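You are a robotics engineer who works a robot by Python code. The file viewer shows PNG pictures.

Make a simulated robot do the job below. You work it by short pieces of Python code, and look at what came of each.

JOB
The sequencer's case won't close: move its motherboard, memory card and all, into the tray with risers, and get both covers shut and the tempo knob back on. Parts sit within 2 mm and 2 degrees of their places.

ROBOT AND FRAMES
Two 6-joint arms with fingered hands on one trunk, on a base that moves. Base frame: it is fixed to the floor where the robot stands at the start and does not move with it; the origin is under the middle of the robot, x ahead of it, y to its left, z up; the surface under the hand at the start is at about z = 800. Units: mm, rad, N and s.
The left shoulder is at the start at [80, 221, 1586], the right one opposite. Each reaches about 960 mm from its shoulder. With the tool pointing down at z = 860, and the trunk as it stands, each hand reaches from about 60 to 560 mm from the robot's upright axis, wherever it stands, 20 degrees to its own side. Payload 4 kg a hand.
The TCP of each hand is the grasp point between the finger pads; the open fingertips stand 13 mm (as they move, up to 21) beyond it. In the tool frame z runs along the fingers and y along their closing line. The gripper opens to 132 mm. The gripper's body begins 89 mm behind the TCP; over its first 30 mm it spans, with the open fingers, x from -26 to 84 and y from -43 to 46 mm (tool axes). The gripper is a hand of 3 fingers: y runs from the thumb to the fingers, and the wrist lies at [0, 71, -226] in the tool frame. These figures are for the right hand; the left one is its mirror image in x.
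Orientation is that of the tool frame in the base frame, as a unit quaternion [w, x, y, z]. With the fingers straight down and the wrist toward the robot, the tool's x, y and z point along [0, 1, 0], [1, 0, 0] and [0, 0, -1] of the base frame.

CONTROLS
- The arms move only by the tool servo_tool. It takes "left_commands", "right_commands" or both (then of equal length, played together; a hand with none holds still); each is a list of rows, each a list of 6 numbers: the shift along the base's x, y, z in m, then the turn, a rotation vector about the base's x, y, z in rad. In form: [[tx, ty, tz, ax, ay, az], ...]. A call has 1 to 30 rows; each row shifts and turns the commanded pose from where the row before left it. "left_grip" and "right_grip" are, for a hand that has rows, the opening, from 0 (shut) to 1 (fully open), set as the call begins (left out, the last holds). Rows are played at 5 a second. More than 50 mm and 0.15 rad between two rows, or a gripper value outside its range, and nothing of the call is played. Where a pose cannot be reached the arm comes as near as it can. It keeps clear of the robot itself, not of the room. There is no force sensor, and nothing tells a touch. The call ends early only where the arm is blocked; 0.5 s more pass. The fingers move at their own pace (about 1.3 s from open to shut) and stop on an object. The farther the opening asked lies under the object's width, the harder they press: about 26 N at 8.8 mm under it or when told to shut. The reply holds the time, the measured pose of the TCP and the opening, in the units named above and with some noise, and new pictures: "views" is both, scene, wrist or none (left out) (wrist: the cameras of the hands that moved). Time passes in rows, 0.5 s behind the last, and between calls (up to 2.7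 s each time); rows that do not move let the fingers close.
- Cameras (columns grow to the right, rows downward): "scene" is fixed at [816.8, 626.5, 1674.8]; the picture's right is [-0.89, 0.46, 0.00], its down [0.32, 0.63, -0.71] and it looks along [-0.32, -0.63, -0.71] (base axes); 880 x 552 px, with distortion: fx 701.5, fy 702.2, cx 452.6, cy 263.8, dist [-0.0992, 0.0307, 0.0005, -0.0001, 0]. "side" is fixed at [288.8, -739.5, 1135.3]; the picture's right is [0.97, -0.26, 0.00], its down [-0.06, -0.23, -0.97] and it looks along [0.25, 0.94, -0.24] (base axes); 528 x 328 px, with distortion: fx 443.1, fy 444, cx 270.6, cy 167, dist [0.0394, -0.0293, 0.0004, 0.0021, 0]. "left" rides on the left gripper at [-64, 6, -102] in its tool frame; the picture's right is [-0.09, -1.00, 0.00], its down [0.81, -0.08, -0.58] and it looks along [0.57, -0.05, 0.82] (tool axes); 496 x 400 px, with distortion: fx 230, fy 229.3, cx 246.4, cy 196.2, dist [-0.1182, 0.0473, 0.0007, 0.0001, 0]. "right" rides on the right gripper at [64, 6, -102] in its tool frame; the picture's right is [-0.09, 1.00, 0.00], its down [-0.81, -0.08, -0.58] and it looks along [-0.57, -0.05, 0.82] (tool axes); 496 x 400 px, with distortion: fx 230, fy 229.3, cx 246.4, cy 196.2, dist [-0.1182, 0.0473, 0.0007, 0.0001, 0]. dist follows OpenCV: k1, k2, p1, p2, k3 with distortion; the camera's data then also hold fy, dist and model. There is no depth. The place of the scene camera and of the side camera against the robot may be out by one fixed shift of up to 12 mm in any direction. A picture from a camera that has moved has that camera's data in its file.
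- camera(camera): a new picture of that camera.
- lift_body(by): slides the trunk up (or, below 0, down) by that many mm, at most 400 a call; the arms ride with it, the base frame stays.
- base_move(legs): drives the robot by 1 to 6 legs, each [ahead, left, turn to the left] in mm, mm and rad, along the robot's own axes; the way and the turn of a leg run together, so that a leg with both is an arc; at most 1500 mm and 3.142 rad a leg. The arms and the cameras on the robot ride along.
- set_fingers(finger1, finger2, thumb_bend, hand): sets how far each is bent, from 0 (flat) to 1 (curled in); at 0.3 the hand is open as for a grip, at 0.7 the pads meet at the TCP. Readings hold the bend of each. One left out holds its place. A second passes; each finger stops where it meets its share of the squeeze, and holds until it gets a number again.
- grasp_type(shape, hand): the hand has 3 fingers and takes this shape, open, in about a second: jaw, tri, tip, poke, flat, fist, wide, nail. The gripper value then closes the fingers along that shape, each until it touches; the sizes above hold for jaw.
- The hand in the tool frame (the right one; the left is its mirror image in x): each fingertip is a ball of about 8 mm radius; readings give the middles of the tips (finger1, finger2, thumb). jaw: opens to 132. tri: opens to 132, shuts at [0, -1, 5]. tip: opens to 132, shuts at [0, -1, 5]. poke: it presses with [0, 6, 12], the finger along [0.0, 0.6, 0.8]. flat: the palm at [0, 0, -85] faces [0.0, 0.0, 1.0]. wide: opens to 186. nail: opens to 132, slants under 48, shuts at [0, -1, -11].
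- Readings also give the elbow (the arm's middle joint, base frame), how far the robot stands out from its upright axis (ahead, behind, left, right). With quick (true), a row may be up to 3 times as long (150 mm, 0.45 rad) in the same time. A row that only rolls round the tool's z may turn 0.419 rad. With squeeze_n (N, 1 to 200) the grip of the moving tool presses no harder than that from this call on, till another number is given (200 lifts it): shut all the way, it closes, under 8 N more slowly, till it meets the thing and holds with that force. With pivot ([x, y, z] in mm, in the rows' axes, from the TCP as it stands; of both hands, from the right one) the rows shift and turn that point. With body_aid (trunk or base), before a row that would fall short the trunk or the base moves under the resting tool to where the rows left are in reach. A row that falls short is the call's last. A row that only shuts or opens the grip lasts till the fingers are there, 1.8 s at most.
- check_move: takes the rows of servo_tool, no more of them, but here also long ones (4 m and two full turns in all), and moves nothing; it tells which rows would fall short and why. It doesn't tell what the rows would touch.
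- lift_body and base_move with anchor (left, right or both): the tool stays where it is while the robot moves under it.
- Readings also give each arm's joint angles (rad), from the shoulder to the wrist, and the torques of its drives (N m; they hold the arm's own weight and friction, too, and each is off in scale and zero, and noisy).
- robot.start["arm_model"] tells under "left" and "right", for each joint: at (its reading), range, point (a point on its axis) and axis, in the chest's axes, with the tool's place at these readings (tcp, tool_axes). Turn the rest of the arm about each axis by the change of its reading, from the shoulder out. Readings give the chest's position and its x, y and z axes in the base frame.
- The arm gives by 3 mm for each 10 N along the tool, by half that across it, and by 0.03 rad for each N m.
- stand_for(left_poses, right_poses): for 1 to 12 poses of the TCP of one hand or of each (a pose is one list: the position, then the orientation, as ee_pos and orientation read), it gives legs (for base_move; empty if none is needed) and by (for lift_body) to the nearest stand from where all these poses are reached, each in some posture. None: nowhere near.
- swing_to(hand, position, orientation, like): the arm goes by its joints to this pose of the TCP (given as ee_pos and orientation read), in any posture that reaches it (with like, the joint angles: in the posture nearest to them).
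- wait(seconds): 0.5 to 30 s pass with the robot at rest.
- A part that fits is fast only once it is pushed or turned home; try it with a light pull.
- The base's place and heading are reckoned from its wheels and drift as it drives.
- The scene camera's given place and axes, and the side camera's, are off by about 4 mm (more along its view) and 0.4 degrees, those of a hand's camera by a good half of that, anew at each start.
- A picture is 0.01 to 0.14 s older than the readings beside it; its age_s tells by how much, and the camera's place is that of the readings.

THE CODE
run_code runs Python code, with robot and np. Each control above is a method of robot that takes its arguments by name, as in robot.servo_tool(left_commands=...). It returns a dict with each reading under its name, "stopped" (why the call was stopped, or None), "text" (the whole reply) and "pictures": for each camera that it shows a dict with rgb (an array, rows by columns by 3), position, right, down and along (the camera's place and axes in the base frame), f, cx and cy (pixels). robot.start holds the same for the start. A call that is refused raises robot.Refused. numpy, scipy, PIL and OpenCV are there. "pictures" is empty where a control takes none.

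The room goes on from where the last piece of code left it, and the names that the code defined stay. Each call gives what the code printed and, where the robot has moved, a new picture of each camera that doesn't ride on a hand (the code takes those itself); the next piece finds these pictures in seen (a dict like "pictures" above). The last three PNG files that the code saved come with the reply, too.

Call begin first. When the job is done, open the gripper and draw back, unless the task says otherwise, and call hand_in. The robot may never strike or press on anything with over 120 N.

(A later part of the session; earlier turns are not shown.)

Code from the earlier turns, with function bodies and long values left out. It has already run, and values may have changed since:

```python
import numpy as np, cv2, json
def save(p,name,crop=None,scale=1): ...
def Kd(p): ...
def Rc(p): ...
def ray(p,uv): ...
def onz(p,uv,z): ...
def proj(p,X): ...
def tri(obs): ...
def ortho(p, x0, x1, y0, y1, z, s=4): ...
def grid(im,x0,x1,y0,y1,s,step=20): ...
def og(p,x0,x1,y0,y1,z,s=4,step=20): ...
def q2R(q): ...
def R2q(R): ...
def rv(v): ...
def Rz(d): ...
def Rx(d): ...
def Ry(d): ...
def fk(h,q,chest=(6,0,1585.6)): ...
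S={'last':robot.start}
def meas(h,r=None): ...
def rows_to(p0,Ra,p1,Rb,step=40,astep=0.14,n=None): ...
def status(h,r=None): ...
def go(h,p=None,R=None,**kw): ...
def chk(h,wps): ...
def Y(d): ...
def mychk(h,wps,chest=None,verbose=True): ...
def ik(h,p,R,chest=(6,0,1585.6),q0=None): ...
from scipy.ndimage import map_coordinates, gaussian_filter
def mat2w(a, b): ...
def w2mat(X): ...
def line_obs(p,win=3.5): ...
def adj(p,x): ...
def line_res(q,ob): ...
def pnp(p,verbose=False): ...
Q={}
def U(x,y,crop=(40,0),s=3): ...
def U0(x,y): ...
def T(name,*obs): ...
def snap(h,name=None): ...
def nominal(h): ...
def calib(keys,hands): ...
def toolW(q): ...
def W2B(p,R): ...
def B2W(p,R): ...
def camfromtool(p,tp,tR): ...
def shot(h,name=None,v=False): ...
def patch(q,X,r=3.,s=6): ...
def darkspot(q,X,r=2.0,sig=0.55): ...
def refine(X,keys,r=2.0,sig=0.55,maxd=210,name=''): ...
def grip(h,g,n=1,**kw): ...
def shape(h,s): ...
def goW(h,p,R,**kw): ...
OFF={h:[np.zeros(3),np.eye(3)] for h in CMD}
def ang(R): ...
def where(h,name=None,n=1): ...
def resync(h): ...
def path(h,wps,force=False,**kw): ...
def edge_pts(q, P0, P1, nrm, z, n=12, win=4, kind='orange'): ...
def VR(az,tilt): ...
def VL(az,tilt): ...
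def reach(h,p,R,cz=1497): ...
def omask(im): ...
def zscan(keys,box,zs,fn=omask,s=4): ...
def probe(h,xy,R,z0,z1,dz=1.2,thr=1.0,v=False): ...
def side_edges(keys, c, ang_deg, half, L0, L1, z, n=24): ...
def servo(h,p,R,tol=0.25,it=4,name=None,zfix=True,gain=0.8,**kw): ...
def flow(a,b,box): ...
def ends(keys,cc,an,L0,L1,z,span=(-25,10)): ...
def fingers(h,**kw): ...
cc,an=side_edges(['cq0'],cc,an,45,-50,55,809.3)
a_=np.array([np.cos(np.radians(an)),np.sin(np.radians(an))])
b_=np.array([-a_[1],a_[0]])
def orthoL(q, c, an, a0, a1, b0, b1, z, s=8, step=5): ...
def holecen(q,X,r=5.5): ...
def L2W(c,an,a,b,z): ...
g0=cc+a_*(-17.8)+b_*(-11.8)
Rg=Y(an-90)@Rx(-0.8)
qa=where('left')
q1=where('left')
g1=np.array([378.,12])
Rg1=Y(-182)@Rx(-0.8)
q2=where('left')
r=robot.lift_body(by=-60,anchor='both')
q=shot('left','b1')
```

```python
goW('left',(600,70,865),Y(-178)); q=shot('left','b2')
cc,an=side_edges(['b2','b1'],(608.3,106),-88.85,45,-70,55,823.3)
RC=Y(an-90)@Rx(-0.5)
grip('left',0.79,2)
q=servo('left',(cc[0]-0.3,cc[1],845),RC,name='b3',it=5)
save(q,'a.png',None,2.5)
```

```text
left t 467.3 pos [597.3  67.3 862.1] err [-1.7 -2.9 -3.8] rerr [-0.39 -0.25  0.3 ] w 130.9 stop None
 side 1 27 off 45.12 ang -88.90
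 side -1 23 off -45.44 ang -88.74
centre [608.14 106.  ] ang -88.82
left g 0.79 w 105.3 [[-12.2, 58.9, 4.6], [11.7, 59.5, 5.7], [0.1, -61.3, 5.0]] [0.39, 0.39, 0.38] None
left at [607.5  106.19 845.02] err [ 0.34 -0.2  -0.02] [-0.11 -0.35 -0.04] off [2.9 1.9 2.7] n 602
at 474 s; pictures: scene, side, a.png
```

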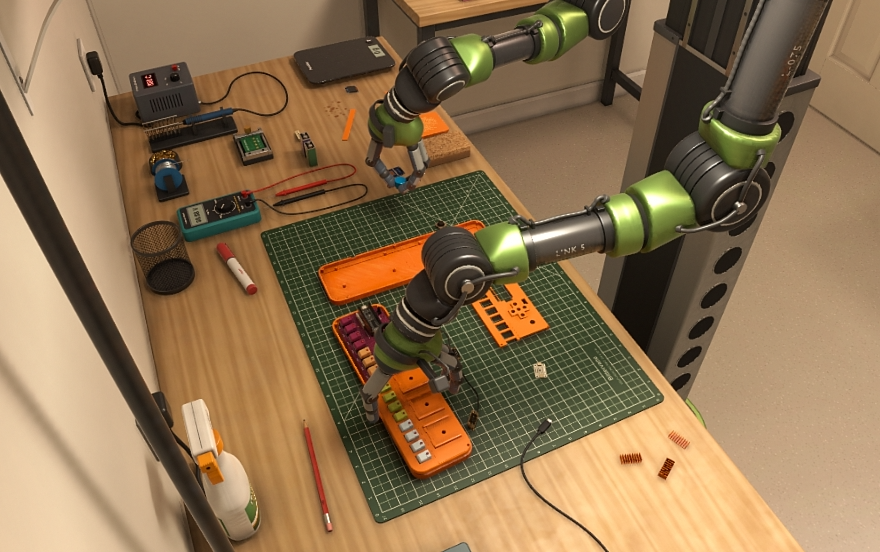

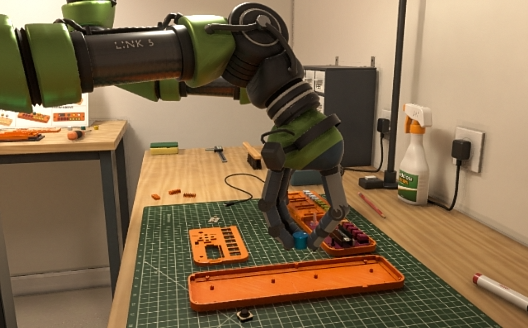

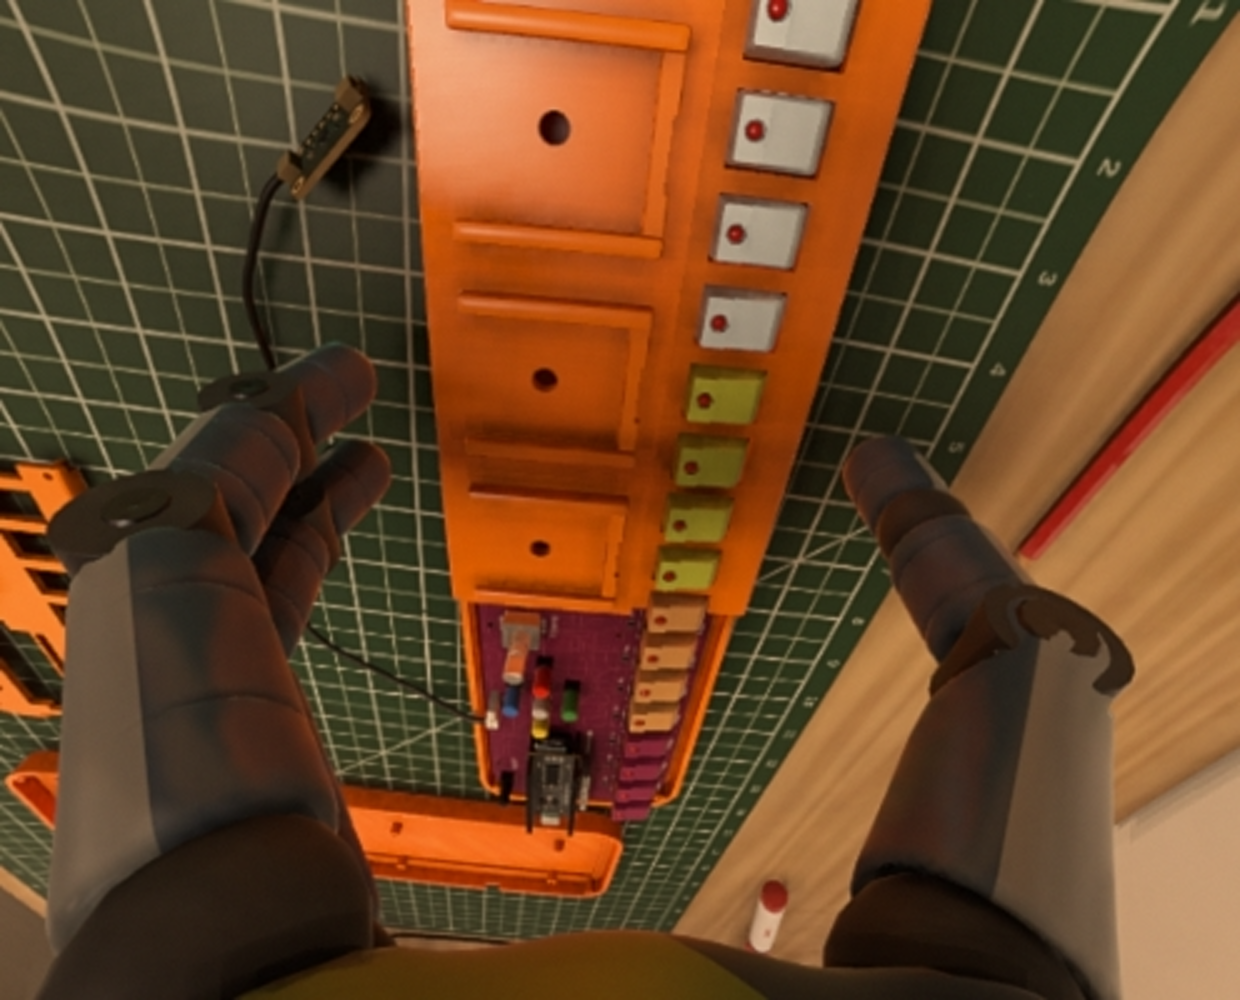

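```python
gp=np.array([cc[0]-0.3,cc[1]])
goW('left',(gp[0],gp[1],836),RC,step=5,quiet=True); q=where('left')
goW('left',(gp[0],gp[1],826.3),RC,step=4,quiet=True); q=where('left')
assert abs(toolW(q)[0][2]-826.3)<1.2
grip('left',0.6,6,squeeze_n=10); qa=where('left','cvL_g'); ims=[qa['rgb']]
for dz in (3,7,12):
    goW('left',(gp[0],gp[1],826.3+dz),RC,step=2,quiet=True); q=where('left'); ims.append(q['rgb'])
save(np.vstack([np.hstack([x[0:330,100:400] for x in y]) for y in (ims[:2],ims[2:])]),'a.png',None,2)
```

```text
left W [607.72 105.53 836.2 ] vs cmd [-0.12 -0.47  0.2 ] [0.11 0.34 0.04] read-pnp [ 1.4 -0.6  1. ] n 543 w 105.6
left W [607.5  106.37 826.6 ] vs cmd [-0.34  0.37  0.3 ] [0.11 0.33 0.04] read-pnp [ 1.8 -1.1 -1. ] n 483 w 105.6
left g 0.60 w 85.9 [[-11.4, 50.8, 4.9], [12.5, 50.9, 5.6], [0.0, -51.8, 3.9]] [0.44, 0.44, 0.44] None
left W [607.46 106.34 826.45] vs cmd [-0.38  0.34  0.15] [0.1  0.34 0.04] read-pnp [ 1.8 -1.1 -1. ] n 477 w 85.9
left W [607.86 106.   828.93] vs cmd [ 0.02  0.   -0.37] [0.08 0.35 0.07] read-pnp [ 1.9 -1.3 -1. ] n 464 w 85.9
left W [607.63 106.17 833.41] vs cmd [-0.21  0.18  0.11] [0.08 0.34 0.04] read-pnp [-0.2  0.   1. ] n 469 w 85.9
left W [606.98 106.06 837.62] vs cmd [-0.86  0.06 -0.68] [0.1  0.33 0.05] read-pnp [0.8 0.2 0.1] n 471 w 85.9
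at 482 s; pictures: scene, side, a.png
```

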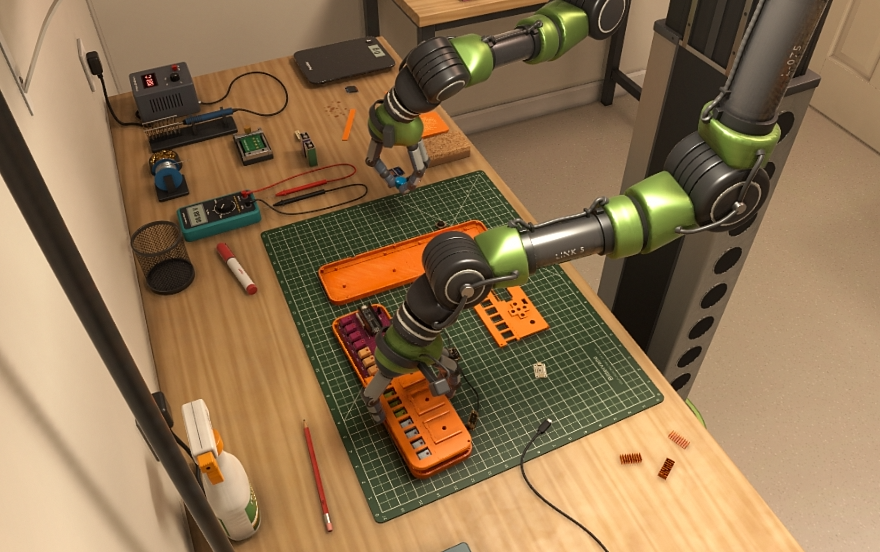

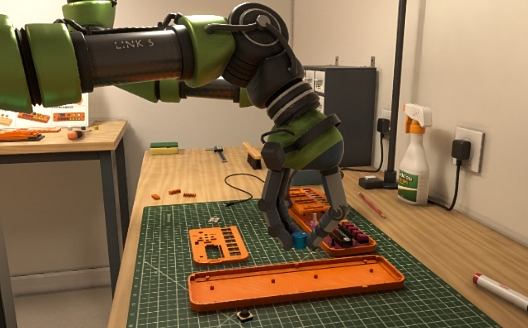

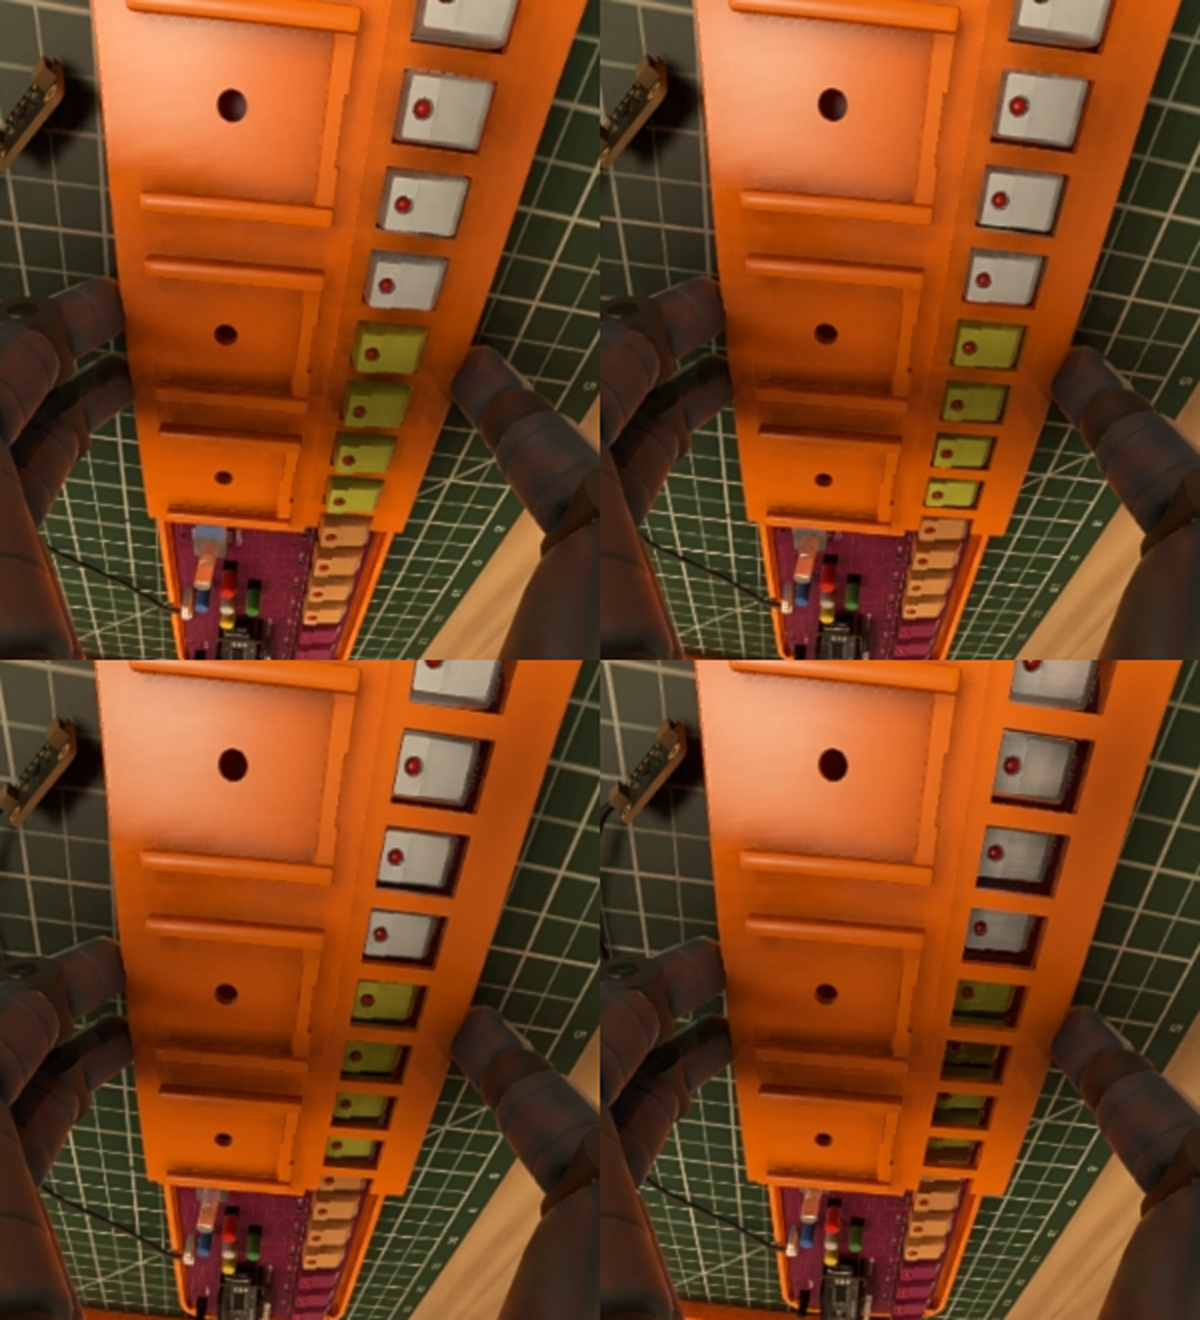

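```python
goW('left',(gp[0],gp[1],856),RC,step=6,quiet=True); goW('left',(gp[0],gp[1],885),RC,step=15,quiet=True)
save(np.hstack([og(Q['c1'],250,520,60,290,803,3,20),og(Q['co1'],250,520,60,290,803,3,20)]),'a.png')
print(mychk('left',[((500,150,890),Y(-130)),((367,191,880),Y(-80)),((367,191,817),Y(-80))]))
```

```text
[500. 150. 890.] err 0.0 margin 0.37 [-0.26 -0.25  0.    1.87 -0.64 -1.34 -1.95]
[367. 191. 880.] err 0.0 margin 0.20 [-0.23 -0.46  0.    1.99 -0.65 -1.8  -1.23]
[367. 191. 817.] err 0.0 margin 0.27 [-0.23 -0.42  0.    1.78 -0.63 -1.66 -1.13]
4.623945994084474e-11
at 484 s; pictures: scene, side, a.png
```

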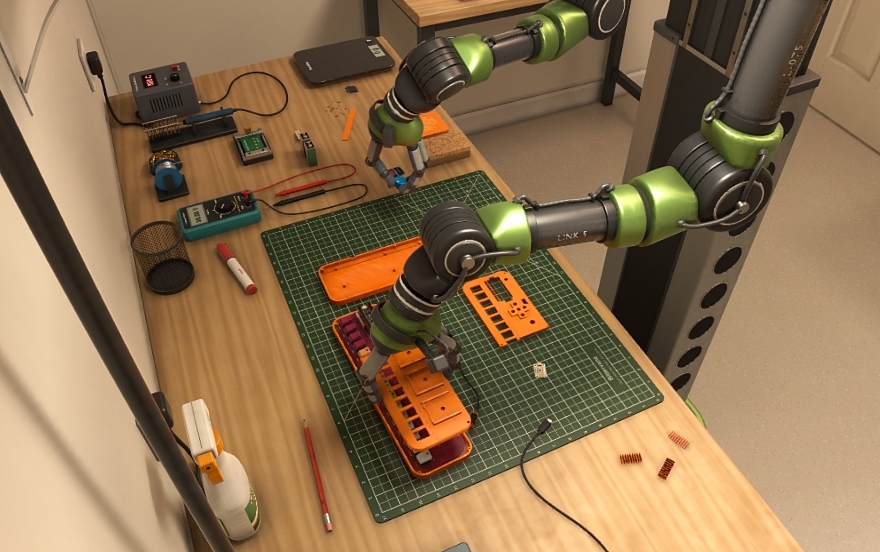

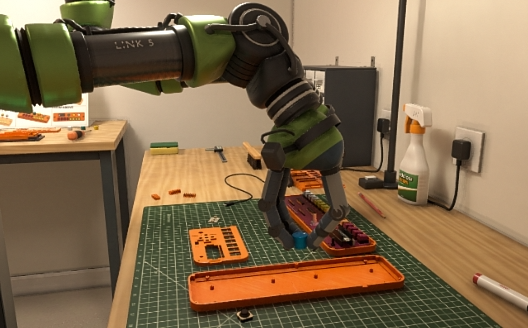

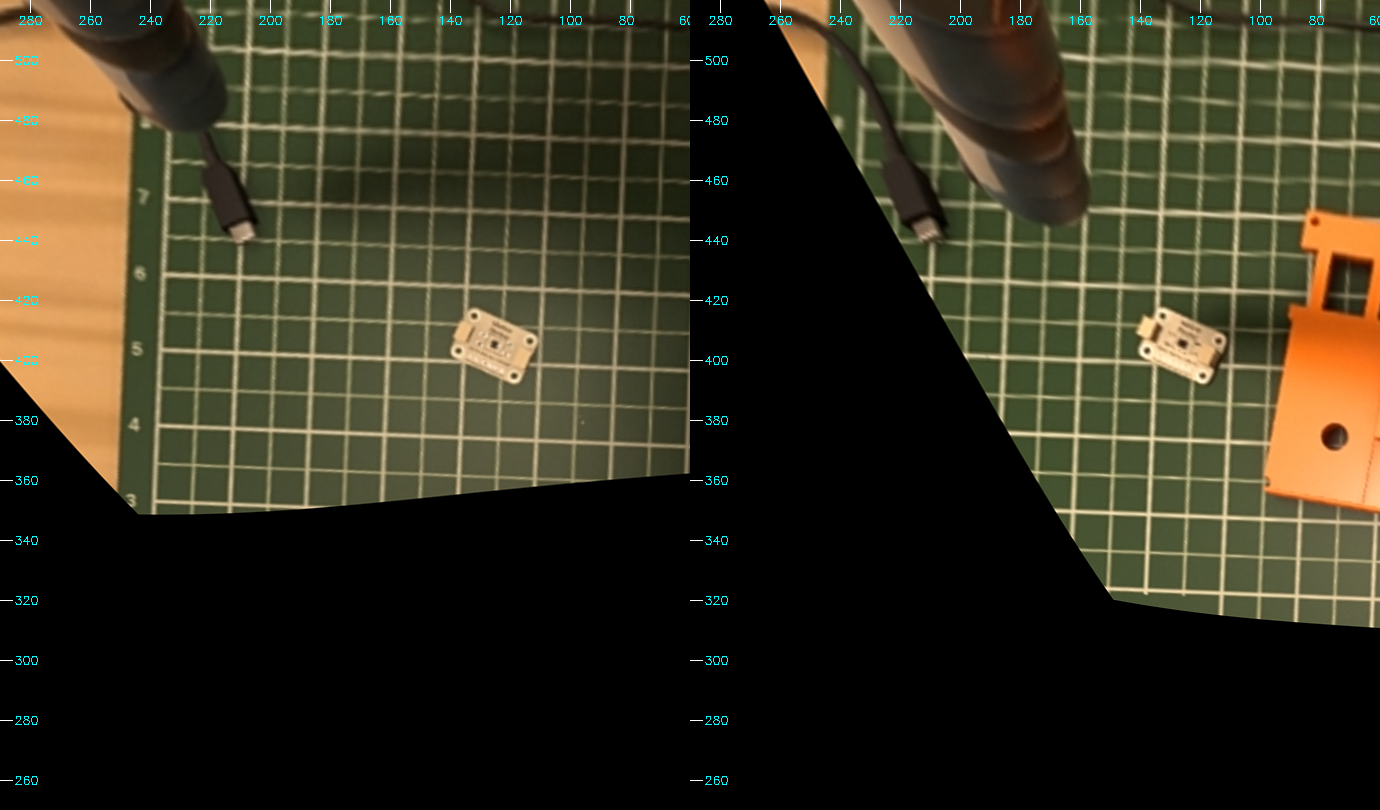

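```python
RL=Y(-80)@Rx(-0.5); OFF['left']=[OFF['left'][0],np.eye(3)]
goW('left',(500,150,890),Y(-130),quiet=True); goW('left',(364,194,875),RL,quiet=True)
q=servo('left',(364,194,832),RL,step=12,it=3); save(q,'a.png',None,2)
for z in (822,818.5,817,815.7,814.5):
    goW('left',(364,194,z),RL,step=4,quiet=True); q=where('left')
    if toolW(q)[0][2]-z>1.0: print('touch'); break
goW('left',(364,194,toolW(q)[0][2]),RL,quiet=True)
grip('left',0.72,3); q=where('left')
goW('left',(364,194,850),RL,step=8,quiet=True); grip('left',1.0,3)
q=where('left','cl0'); save(q,'b.png',None,2)
```

```text
left at [364.14 193.6  831.87] err [-0.14  0.4   0.13] [-0.25 -0.23  0.23] off [2.5 1.3 1.9] n 444
left W [364.08 193.79 822.78] vs cmd [ 0.08 -0.21  0.78] [ 0.26  0.17 -0.22] read-pnp [-0.  -0.8 -0.4] n 469 w 85.8
left W [364.37 193.77 818.99] vs cmd [ 0.37 -0.23  0.49] [ 0.28  0.18 -0.21] read-pnp [-0.2 -0.4  0.5] n 469 w 85.8
left W [364.02 193.52 817.07] vs cmd [ 0.02 -0.48  0.07] [ 0.28  0.16 -0.22] read-pnp [ 1.1  0.3 -0.2] n 479 w 85.8
left W [363.43 193.12 816.07] vs cmd [-0.57 -0.88  0.37] [ 0.19  0.08 -0.18] read-pnp [ 0.  -0.5  0.5] n 486 w 85.8
left W [363.56 193.08 815.84] vs cmd [-0.44 -0.92  1.34] [ 0.09  0.05 -0.24] read-pnp [ 0.  -0.5  0.6] n 487 w 85.5
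touch
left g 0.72 w 95.3 [[-12.4, 54.5, 6.0], [12.6, 55.6, 6.4], [-0.4, -56.0, 3.4]] [0.41, 0.41, 0.41] None
left W [363.16 193.61 816.57] vs cmd [-0.84 -0.39  0.73] [ 0.27  0.17 -0.22] read-pnp [ 0.  -0.5  0.5] n 501 w 95.3
left g 1.00 w 131.8 [[-11.9, 73.1, 6.1], [11.6, 74.3, 5.9], [-0.2, -74.3, 4.5]] [0.3, 0.3, 0.3] None
left W [364.4  192.78 850.11] vs cmd [ 0.4  -1.22  0.11] [ 0.28  0.2  -0.22] read-pnp [-0.1  0.2  0.5] n 673 w 131.8
at 501 s; pictures: scene, side, a.png, b.png
```

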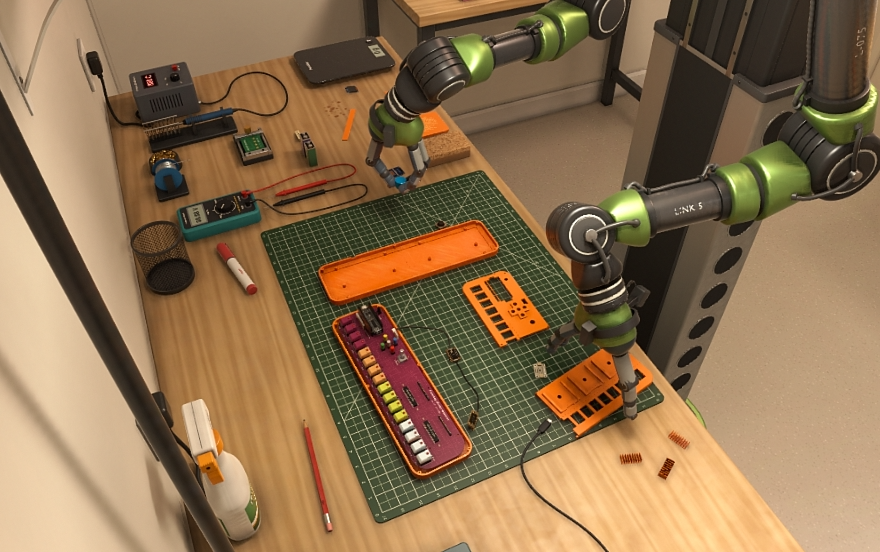

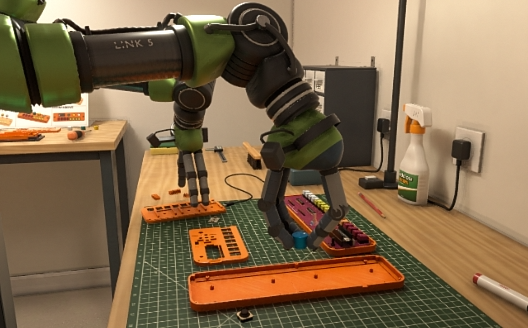

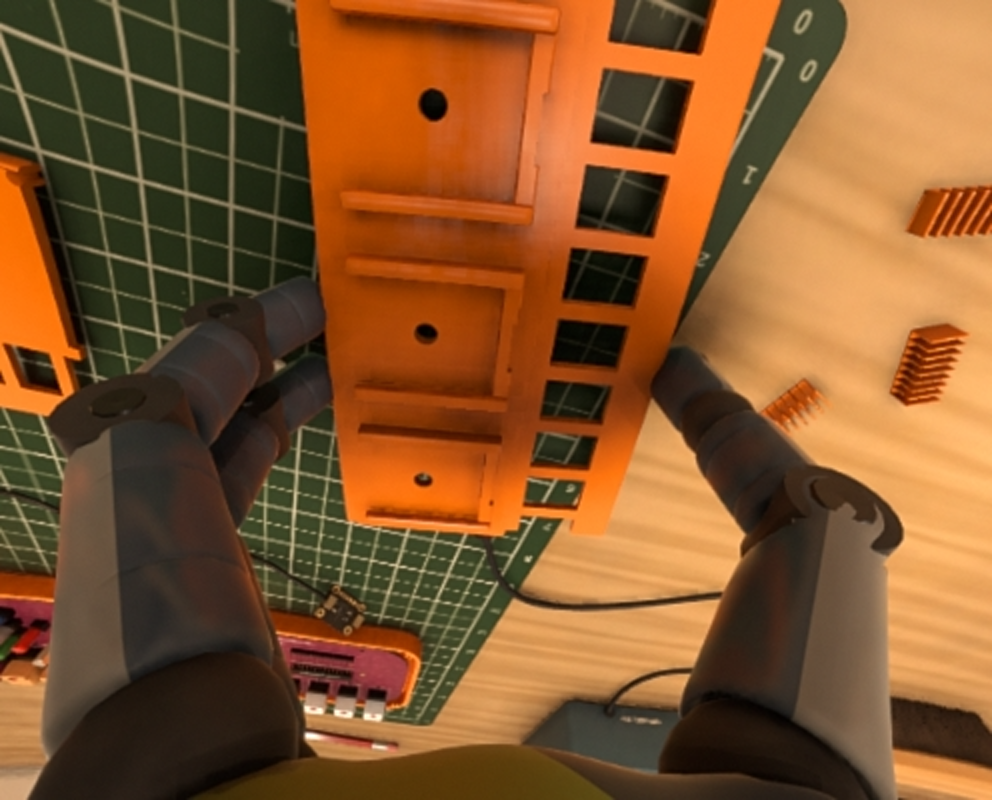

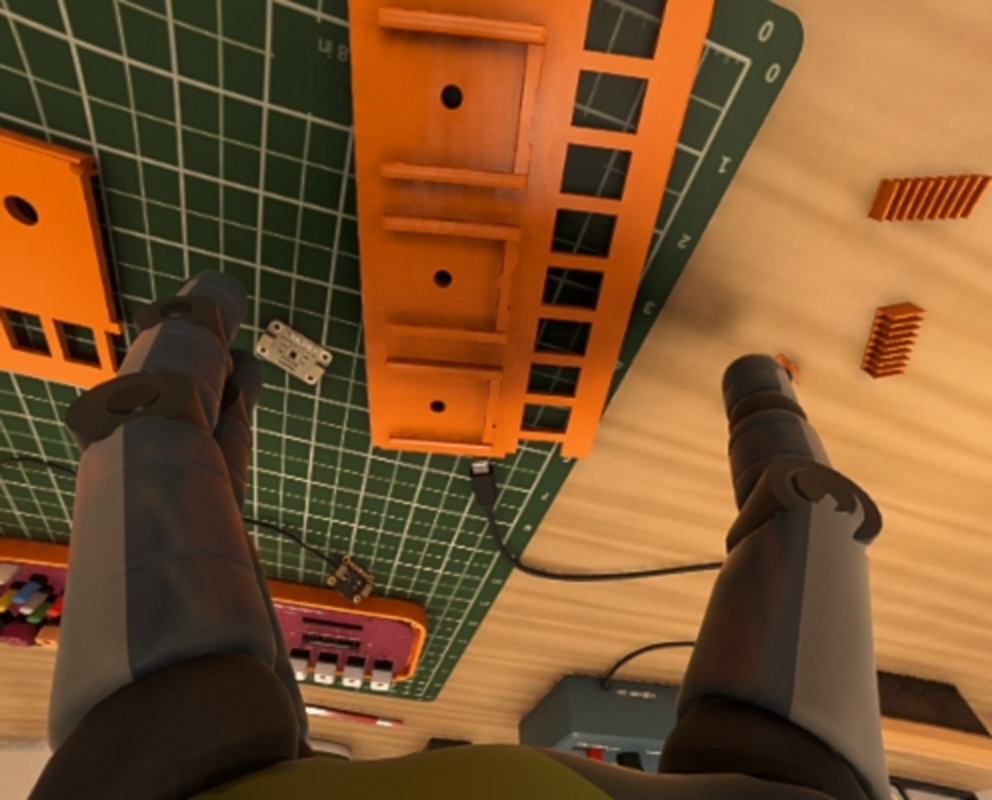

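```python
OFF['left']=[np.array([2.,1.5,2]),np.eye(3)]
path('left',[((400,190,885),Y(-100)),((560,150,885),Y(-120))])
for i,(p,R) in enumerate([((640,160,862),Y(-95)),((640,60,862),Y(-100)),((640,-40,868),Y(-105)),((605,130,860),Y(-170)),((605,60,862),Y(-178))]):
    goW('left',p,R,quiet=True); shot('left','d%d'%i,True)
save(np.vstack([orthoL(Q[k],(609.7,50),-88.82,-165,165,-55,55,816,4.2,10) for k in ['d0','d1','d2']]),'a.png')
Rt=VL(0,50)
path('left',[((590,60,900),Y(-120)),((590,60,900),Rt),((605,60,868),Rt)])
q=shot('left','d5'); save(q['rgb'][::-1,::-1],'b.png',(0,170,496,400),2.8)
```

```text
left t 503.7 pos [558.1 147.2 883. ] err [-1.9 -2.8 -2. ] rerr [ 0.13 -0.39  0.34] w 131.8 stop None
pnp n 304 med 0.07 dpos [-0.21 -0.33 -0.83] drot [-0.01  0.03  0.07]
pnp n 428 med 0.07 dpos [-0.54 -0.57  1.14] drot [0.07 0.03 0.05]
pnp n 562 med 0.07 dpos [ 0.1  -0.44  0.3 ] drot [-0.02  0.16 -0.08]
pnp n 776 med 0.07 dpos [ 0.4   0.08 -0.04] drot [0.05 0.03 0.07]
pnp n 729 med 0.07 dpos [-0.37 -0.62 -0.43] drot [0.19 0.06 0.03]
left t 516.4 pos [603.4  57.3 867.9] err [-1.6 -2.7 -0.1] rerr [ 0.15 -0.05 -0.06] w 131.8 stop None
no grid fit
at 517 s; pictures: scene, side, a.png, b.png
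```

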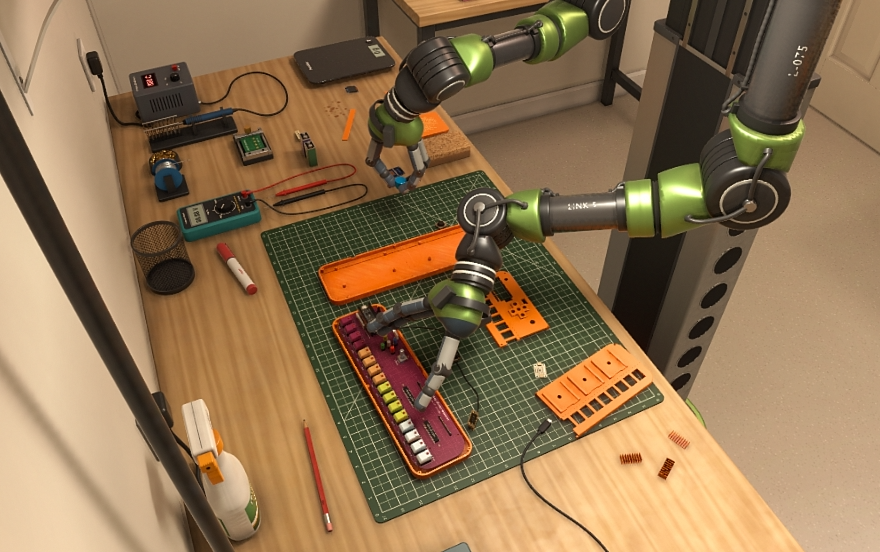

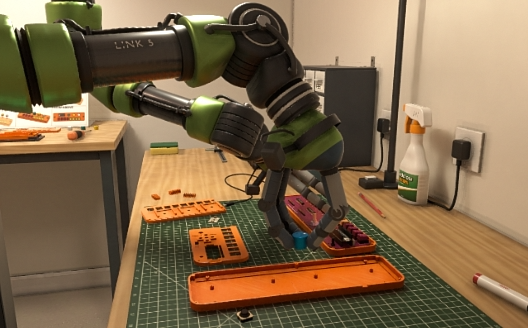

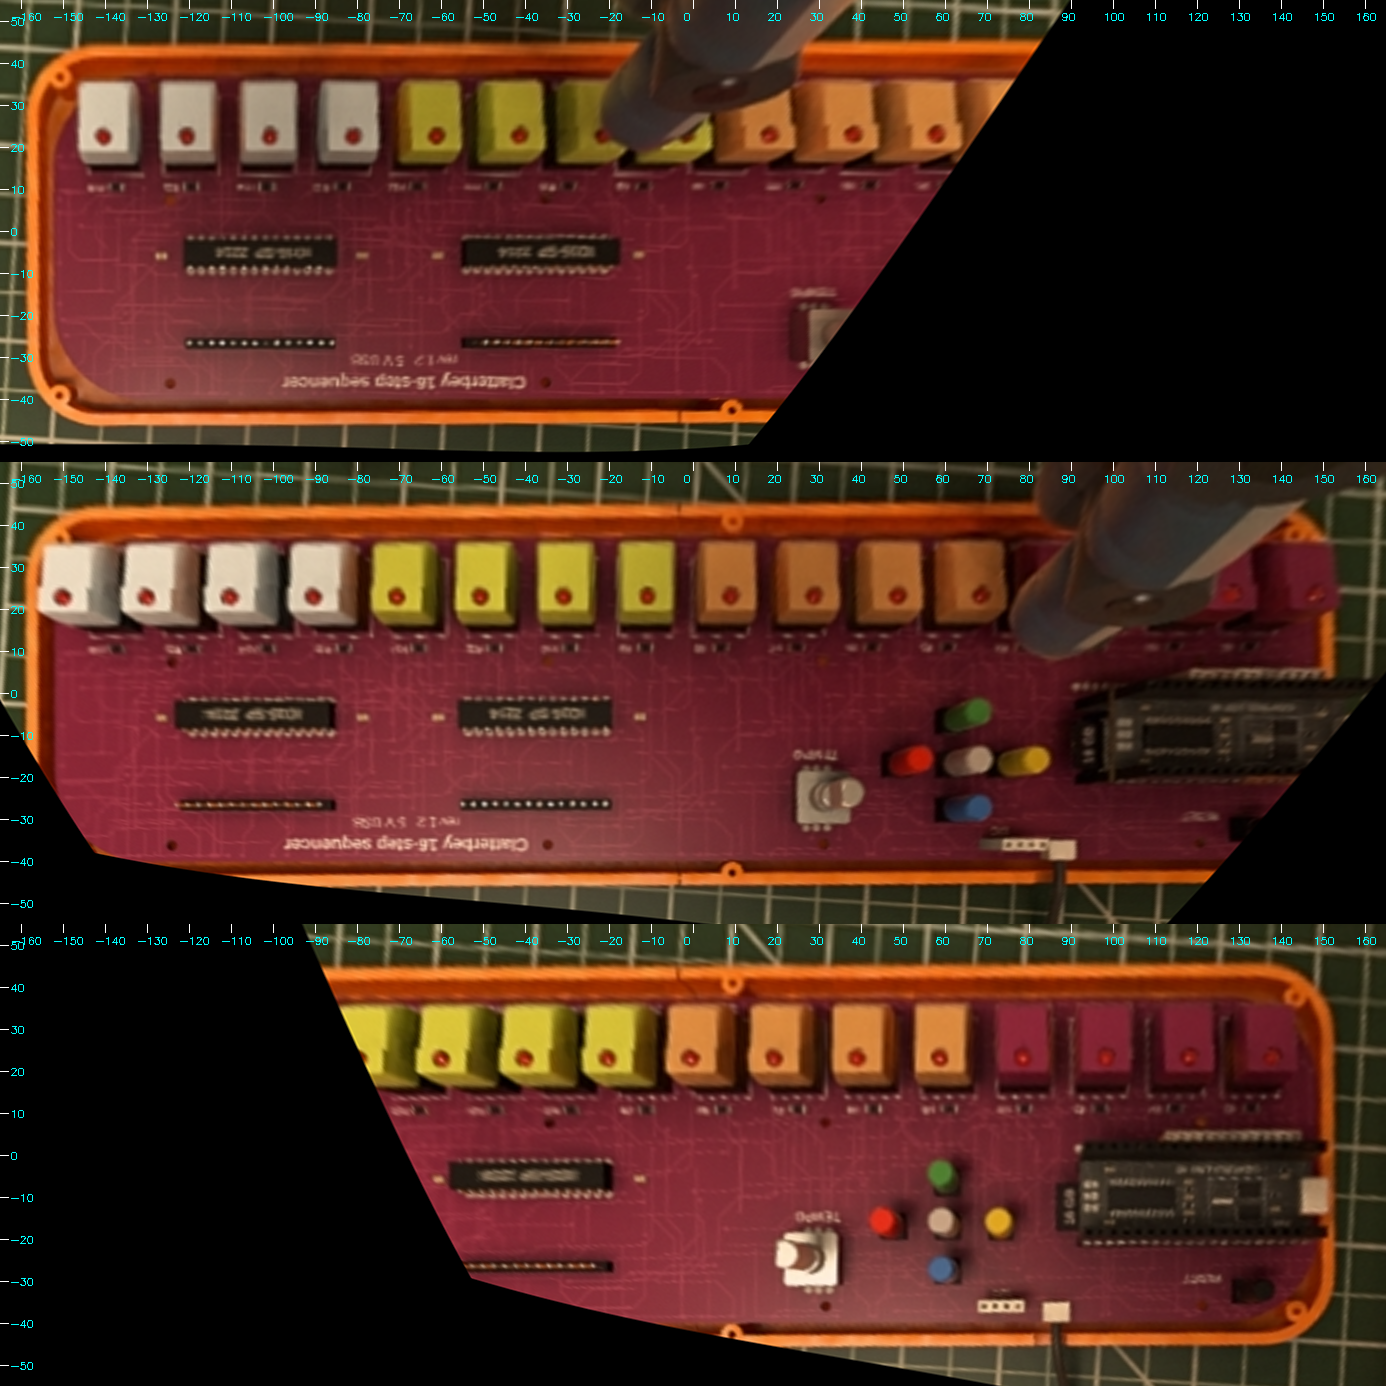

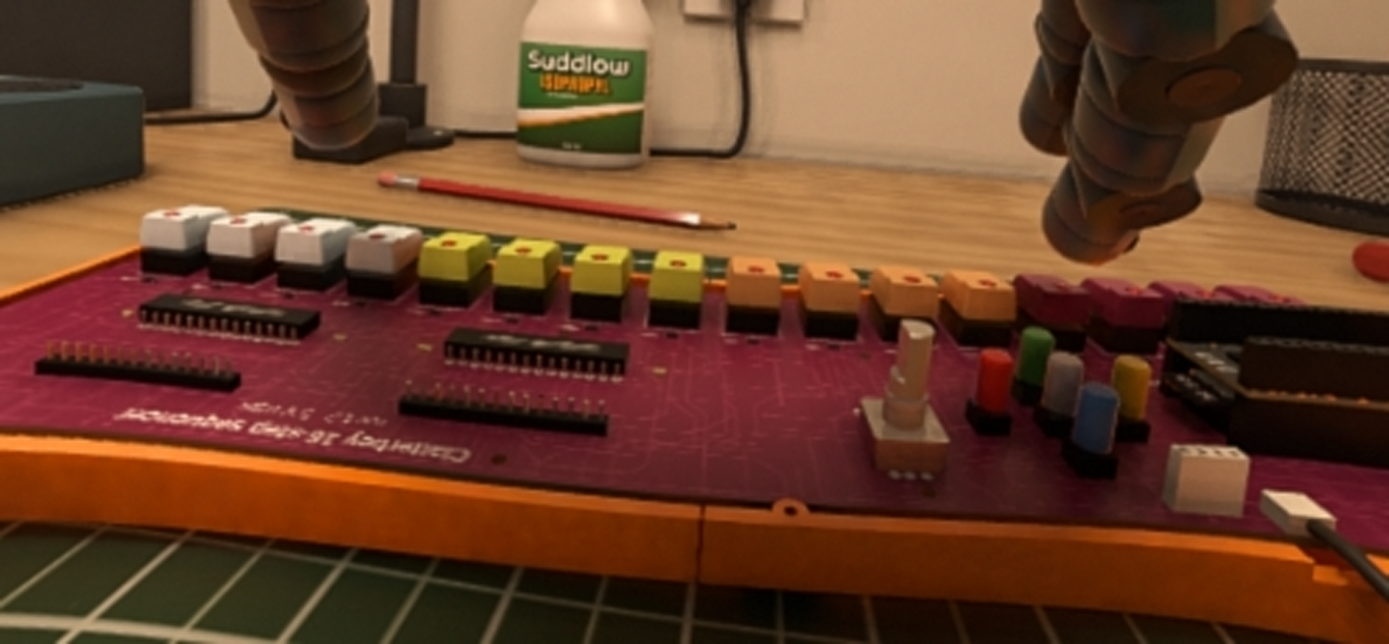

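```python
path('left',[((590,60,900),Rt),((590,60,900),Y(-130))])
C0=np.array([609.7,50]); A0=-88.82
def toL(X,c,an):
    ca,sa=np.cos(np.radians(an)),np.sin(np.radians(an)); d=np.array(X)[...,:2]-c[:2]
    return np.stack([d[...,0]*ca+d[...,1]*sa,-d[...,0]*sa+d[...,1]*ca],-1)
def blob(q,X,fn,r=1.5,sig=0.9):
    s=8; im=fn(patch(q,X,r+3,s)); d=gaussian_filter(im,sig*s)-gaussian_filter(im,sig*s*1.8)
    m=3*s; sub=d[m:-m,m:-m]; i,j=np.unravel_index(sub.argmax(),sub.shape)
    return np.array([X[0]+r-(i+.5)/s,X[1]+r-(j+.5)/s,X[2]]),sub.max()
def refine2(X,keys,fn,r=1.5,sig=0.9,maxd=190,name='',amin=1.0):
    X=np.array(X,float)
    for it in range(3):
        obs=[]
        for k in keys:
            q=Q[k]; uv=proj(q,X)[0]; c=(X-q['position'])@Rc(q).T
            if c[2]<20 or np.linalg.norm(c)>maxd or np.hypot(c[0],c[1])>1.4*c[2] or not(8<uv[0]<488 and 8<uv[1]<392): continue
            Xs,a=blob(q,X,fn,r,sig)
            if a>amin: obs.append((q,proj(q,Xs)[0]))
        if len(obs)<2: print(name,'few',len(obs)); return None
        while True:
            Xn,e=tri(obs); e=np.linalg.norm(e,axis=1)
            if e.max()>0.5 and len(obs)>2: obs.pop(e.argmax())
            else: break
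        X=Xn; r=min(r,1.1)
    print(name,np.round(X,2),np.round(toL(X,C0,A0),2),len(obs),'%.2f'%e.max()); return X
DK=['d0','d1','d2','d3','d4']
HB=[(-124.4,7.6),(-124.4,-36.2),(-34.7,7.6),(-34.8,-36.1),(31.3,7.7),(31.3,-36),(121,7.7),(121,-36)]
BH=[refine2(L2W(C0,A0,a,b,815.5),DK+['b0','b1'],lambda im:-im[...,2]*1.5-im[...,0]*0.5,name='hole') for a,b in HB]
LED=[refine2(L2W(C0,A0,-136.8+18*i,20.3,829.8),DK,lambda im:-im[...,1],r=2.5,sig=1.2,name='led%d'%(i+1),amin=3) for i in range(12)]
save(np.vstack([orthoL(Q[k],C0,A0,-45,45,5,48,829.2,14,5) for k in ['d1','d4']]),'a.png')
for z in (1115,1060,1000,940,880):
    print(z,[[(y,'%.2f'%r[1] if r[0]<1 else 'X') for y in (-179,-150,-130,-110,-92) for r in [reach('left',(x,yy,z),Y(y),1586)]] for x,yy in [(484,-235)]], [(y,'%.2f'%r[1] if r[0]<1 else 'X') for y in (-179,-150) for r in [reach('left',(633,45,z),Y(y),1586)]])
```

```text
left t 519.0 pos [587.7  58.2 898.7] err [-2.3 -1.8 -1.3] rerr [0.   0.   0.12] w 131.8 stop None
hole [614.99 174.77 815.37] [-124.63    7.86] 3 0.42
hole [570.74 173.78 815.42] [-124.56  -36.4 ] 3 0.20
hole [616.95  84.79 815.18] [-34.64   7.96] 4 0.36
hole [572.76  83.91 815.56] [-34.66 -36.24] 4 0.50
hole [618.06  18.76 815.75] [31.4   7.71] 4 0.32
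hole [574.44  17.95 815.21] [ 31.32 -35.92] 3 0.20
hole [617.33 -67.45 822.19] [117.58   5.21] 2 0.40
hole [576.34 -72.73 813.79] [122.01 -35.88] 2 0.00
led1 [624.44 187.85 829.67] [-137.52   17.58] 3 0.14
led2 [624.87 169.83 829.74] [-119.49   17.64] 3 0.22
led3 [625.32 151.88 829.63] [-101.53   17.72] 3 0.10
led4 [625.69 133.82 829.55] [-83.47  17.71] 4 0.28
led5 [626.08 115.79 829.48] [-65.44  17.73] 4 0.22
led6 [626.55  97.75 829.58] [-47.39  17.83] 4 0.20
led7 [626.91  79.79 829.66] [-29.43  17.82] 5 0.22
led8 [627.33  61.64 829.74] [-11.28  17.87] 4 0.36
led9 [627.86  43.71 829.57] [ 6.66 18.02] 4 0.30
led10 [628.22  25.67 829.59] [24.71 18.01] 3 0.20
led11 [628.58   7.56 829.62] [42.82 18.  ] 3 0.22
led12 [629.21 -10.35 829.63] [60.74 18.26] 2 0.00
1115 [[(-179, '0.42'), (-150, '0.15'), (-130, 'X'), (-110, 'X'), (-92, 'X')]] [(-179, '0.16'), (-150, '0.45')]
1060 [[(-179, '0.54'), (-150, '0.26'), (-130, '0.07'), (-110, 'X'), (-92, 'X')]] [(-179, '0.20'), (-150, '0.59')]
1000 [[(-179, '0.68'), (-150, '0.39'), (-130, '0.20'), (-110, '0.05'), (-92, 'X')]] [(-179, '0.24'), (-150, '0.73')]
940 [[(-179, '0.83'), (-150, '0.54'), (-130, '0.36'), (-110, '0.24'), (-92, '0.17')]] [(-179, '0.30'), (-150, '0.88')]
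880 [[(-179, '0.83'), (-150, '0.68'), (-130, '0.42'), (-110, 'X'), (-92, 'X')]] [(-179, '0.38'), (-150, '1.04')]
at 519 s; pictures: scene, side, a.png
```

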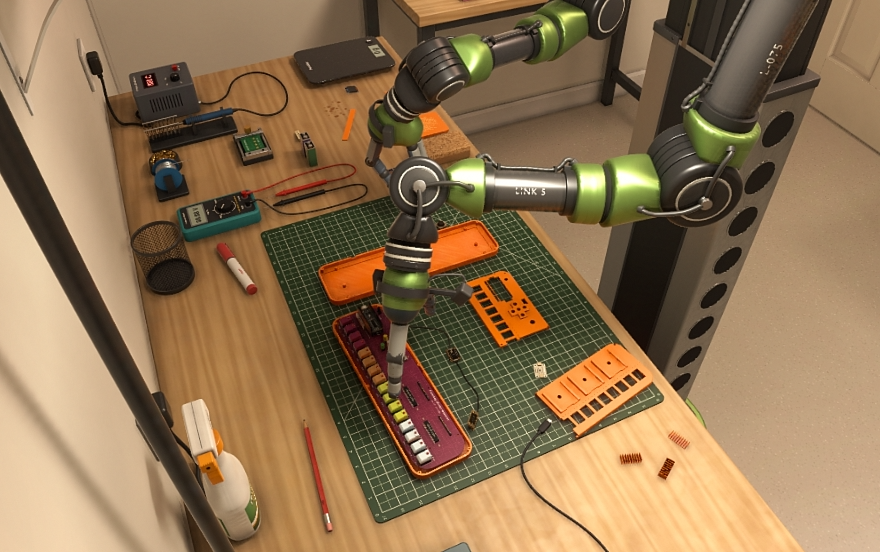

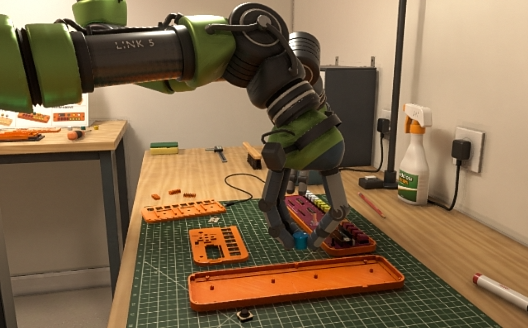

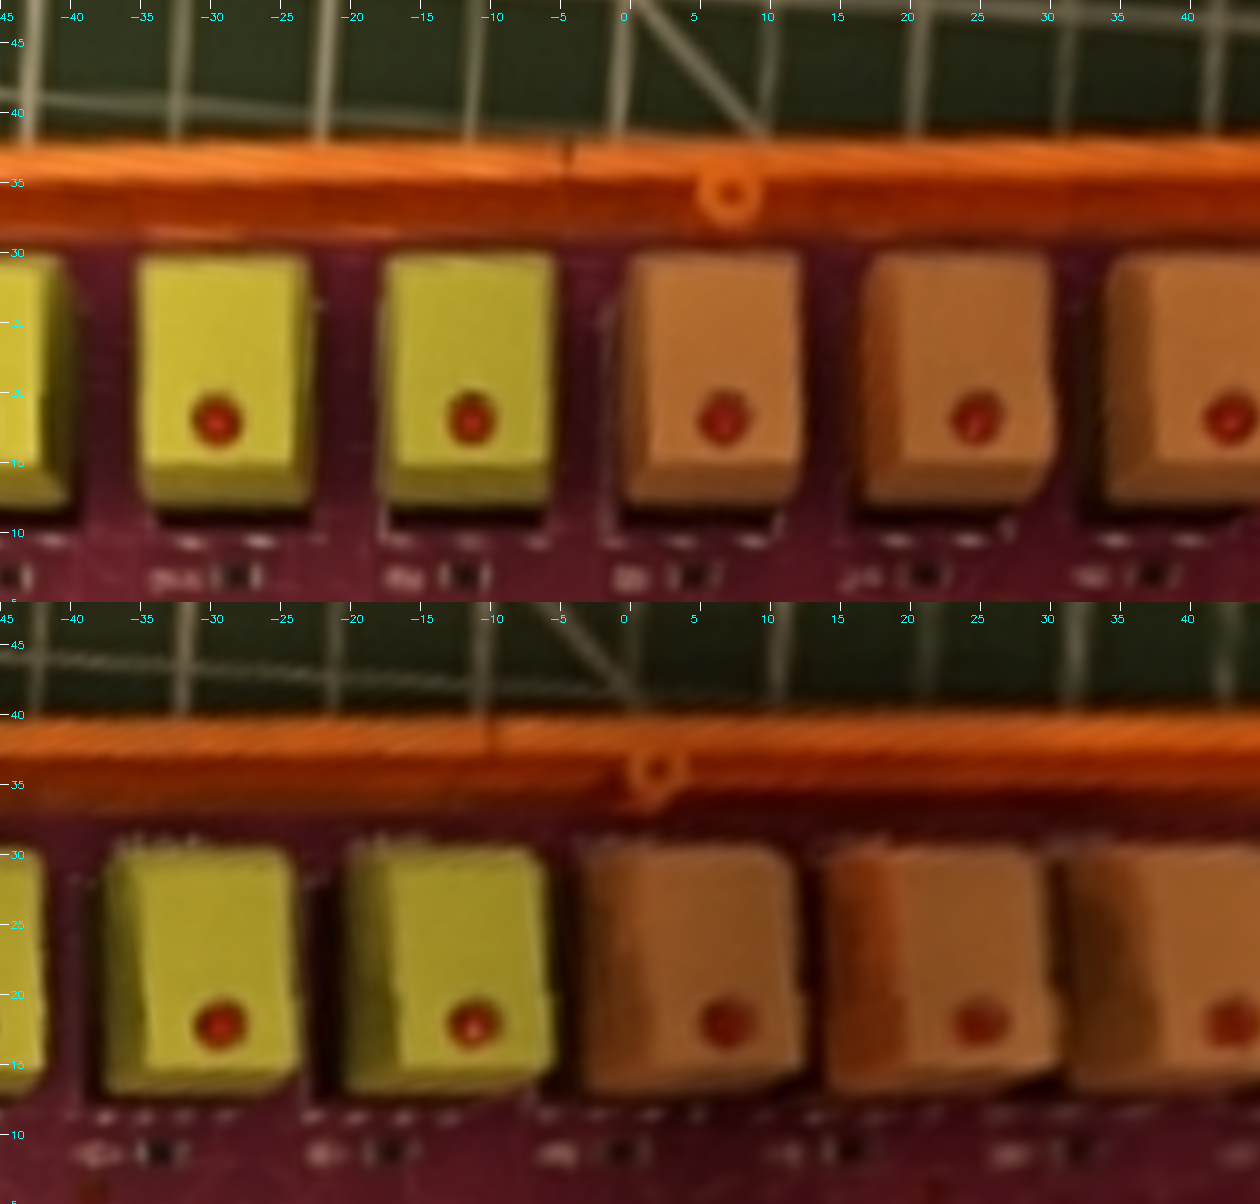

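```python
w=[((400,-430,930),Y(120))]
mychk('right',w); path('right',w)
AB=-88.74; RB=Y(AB-90)@Rx(-2.3)
gB=L2W(C0,A0,15.7,22.7,0)[:2]; print(gB)
goW('left',(gB[0],gB[1],885),RB,quiet=True,grip=0.21); grip('left',0.21,3,squeeze_n=20)
q=servo('left',(gB[0],gB[1],848),RB,step=10,it=6); 
def tipsW(q): p,R=toolW(q); return q['tips']@R.T+p
def tipsL(q,c=None,an=None):
    t=tipsW(q); return np.round(np.c_[toL(t,C0 if c is None else c,A0 if an is None else an),t[:,2]],1)
print(tipsL(q)); ims=[q['rgb']]
for z in (840,835,832.5):
    goW('left',(gB[0],gB[1],z),RB,step=4,quiet=True); q=where('left')
    if toolW(q)[0][2]-z>1.3: print('touch'); break
print(tipsL(q)); ims.append(q['rgb'])
save(np.hstack([x[60:280,130:380] for x in ims]),'a.png',None,3)
```

```text
[ 400. -430.  930.] err 0.0 margin 0.42 [ 0.47 -0.46  0.    2.14 -0.4  -1.11 -2.49]
right t 520.4 pos [ 420.  -382.6  924.4] err [20.  47.4 -5.6] rerr [-0.36  0.02  5.64] w 9.8 stop None
t: 520.4
left_ee_pos: [588.2, 58.2, 899.1]
left_orientation: [0.0, 0.94, -0.34, 0.001]
left_grip_width: 131.8
left_shape: jaw
left_bend: [0.3, 0.3, 0.3]
left_fingertips: [[-11.9, 73.1, 6.1], [11.6, 74.3, 5.9], [-0.2, -74.3, 4.5]]
left_joint angles: [-0.429, 0.049, 0.0, 1.6, -0.675, -1.461, -1.824]
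left_joint torques: [0.06, 10.47, 0.64, 8.57, -0.38, 0.17, 0.11]
left_elbow: [229.1, 148.5, 1137.4]
right_ee_pos: [420.0, -382.6, 924.4]
right_orientation: [-0.001, -0.306, 0.952, -0.003]
right_grip_width: 9.8
right_shape: jaw
right_bend: [0.67, 0.69, 0.67]
right_fingertips: [[12.1, 14.7, 5.3], [-11.4, 11.5, 5.1], [0.7, -13.7, 4.6]]
right_joint angles: [0.257, -0.473, 0.0, 2.135, -0.476, -1.133, -2.361]
right_joint torques: [1.03, 0.8, 0.02, 7.25, -0.06, 0.41, -0.05]
right_elbow: [47.2, -235.8, 1153.9]
right hand out of reach, approached as far as the arm can: row 4 (row 4: the arm would meet the robot's body; short by 15.0 mm and 0.035 rad)
right joints allow a turn about the tool's z of: [1.222, 0.0]
trunk travel left (down, up): [-759.0, 81.0]
robot x, y, heading: [95.7, -50.9, -0.005]
stands out: [553.0, 290.0, 315.0, 386.0]
chest position: [99.5, -50.6, 1507.5]
chest axes: [[1.0, 0.0007, -0.0011], [-0.0007, 1.0, 0.0004], [0.0011, -0.0004, 1.0]]
right t 520.4 pos [ 420.  -382.6  924.4] err [20.  47.4 -5.6] rerr [-0.36  0.02  5.64] w 9.8 stop None
Traceback (most recent call last):
  File "code70", line 3, in <module>
    mychk('right',w); path('right',w)
                      ~~~~^^^^^^^^^^^
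  File "code25", line 13, in path
    print(r['text']); status(h); raise RuntimeError('deviation')
                                 ^^^^^^^^^^^^^^^^^^^^^^^^^^^^^^^
RuntimeError: deviation
at 520 s; pictures: scene, side
```

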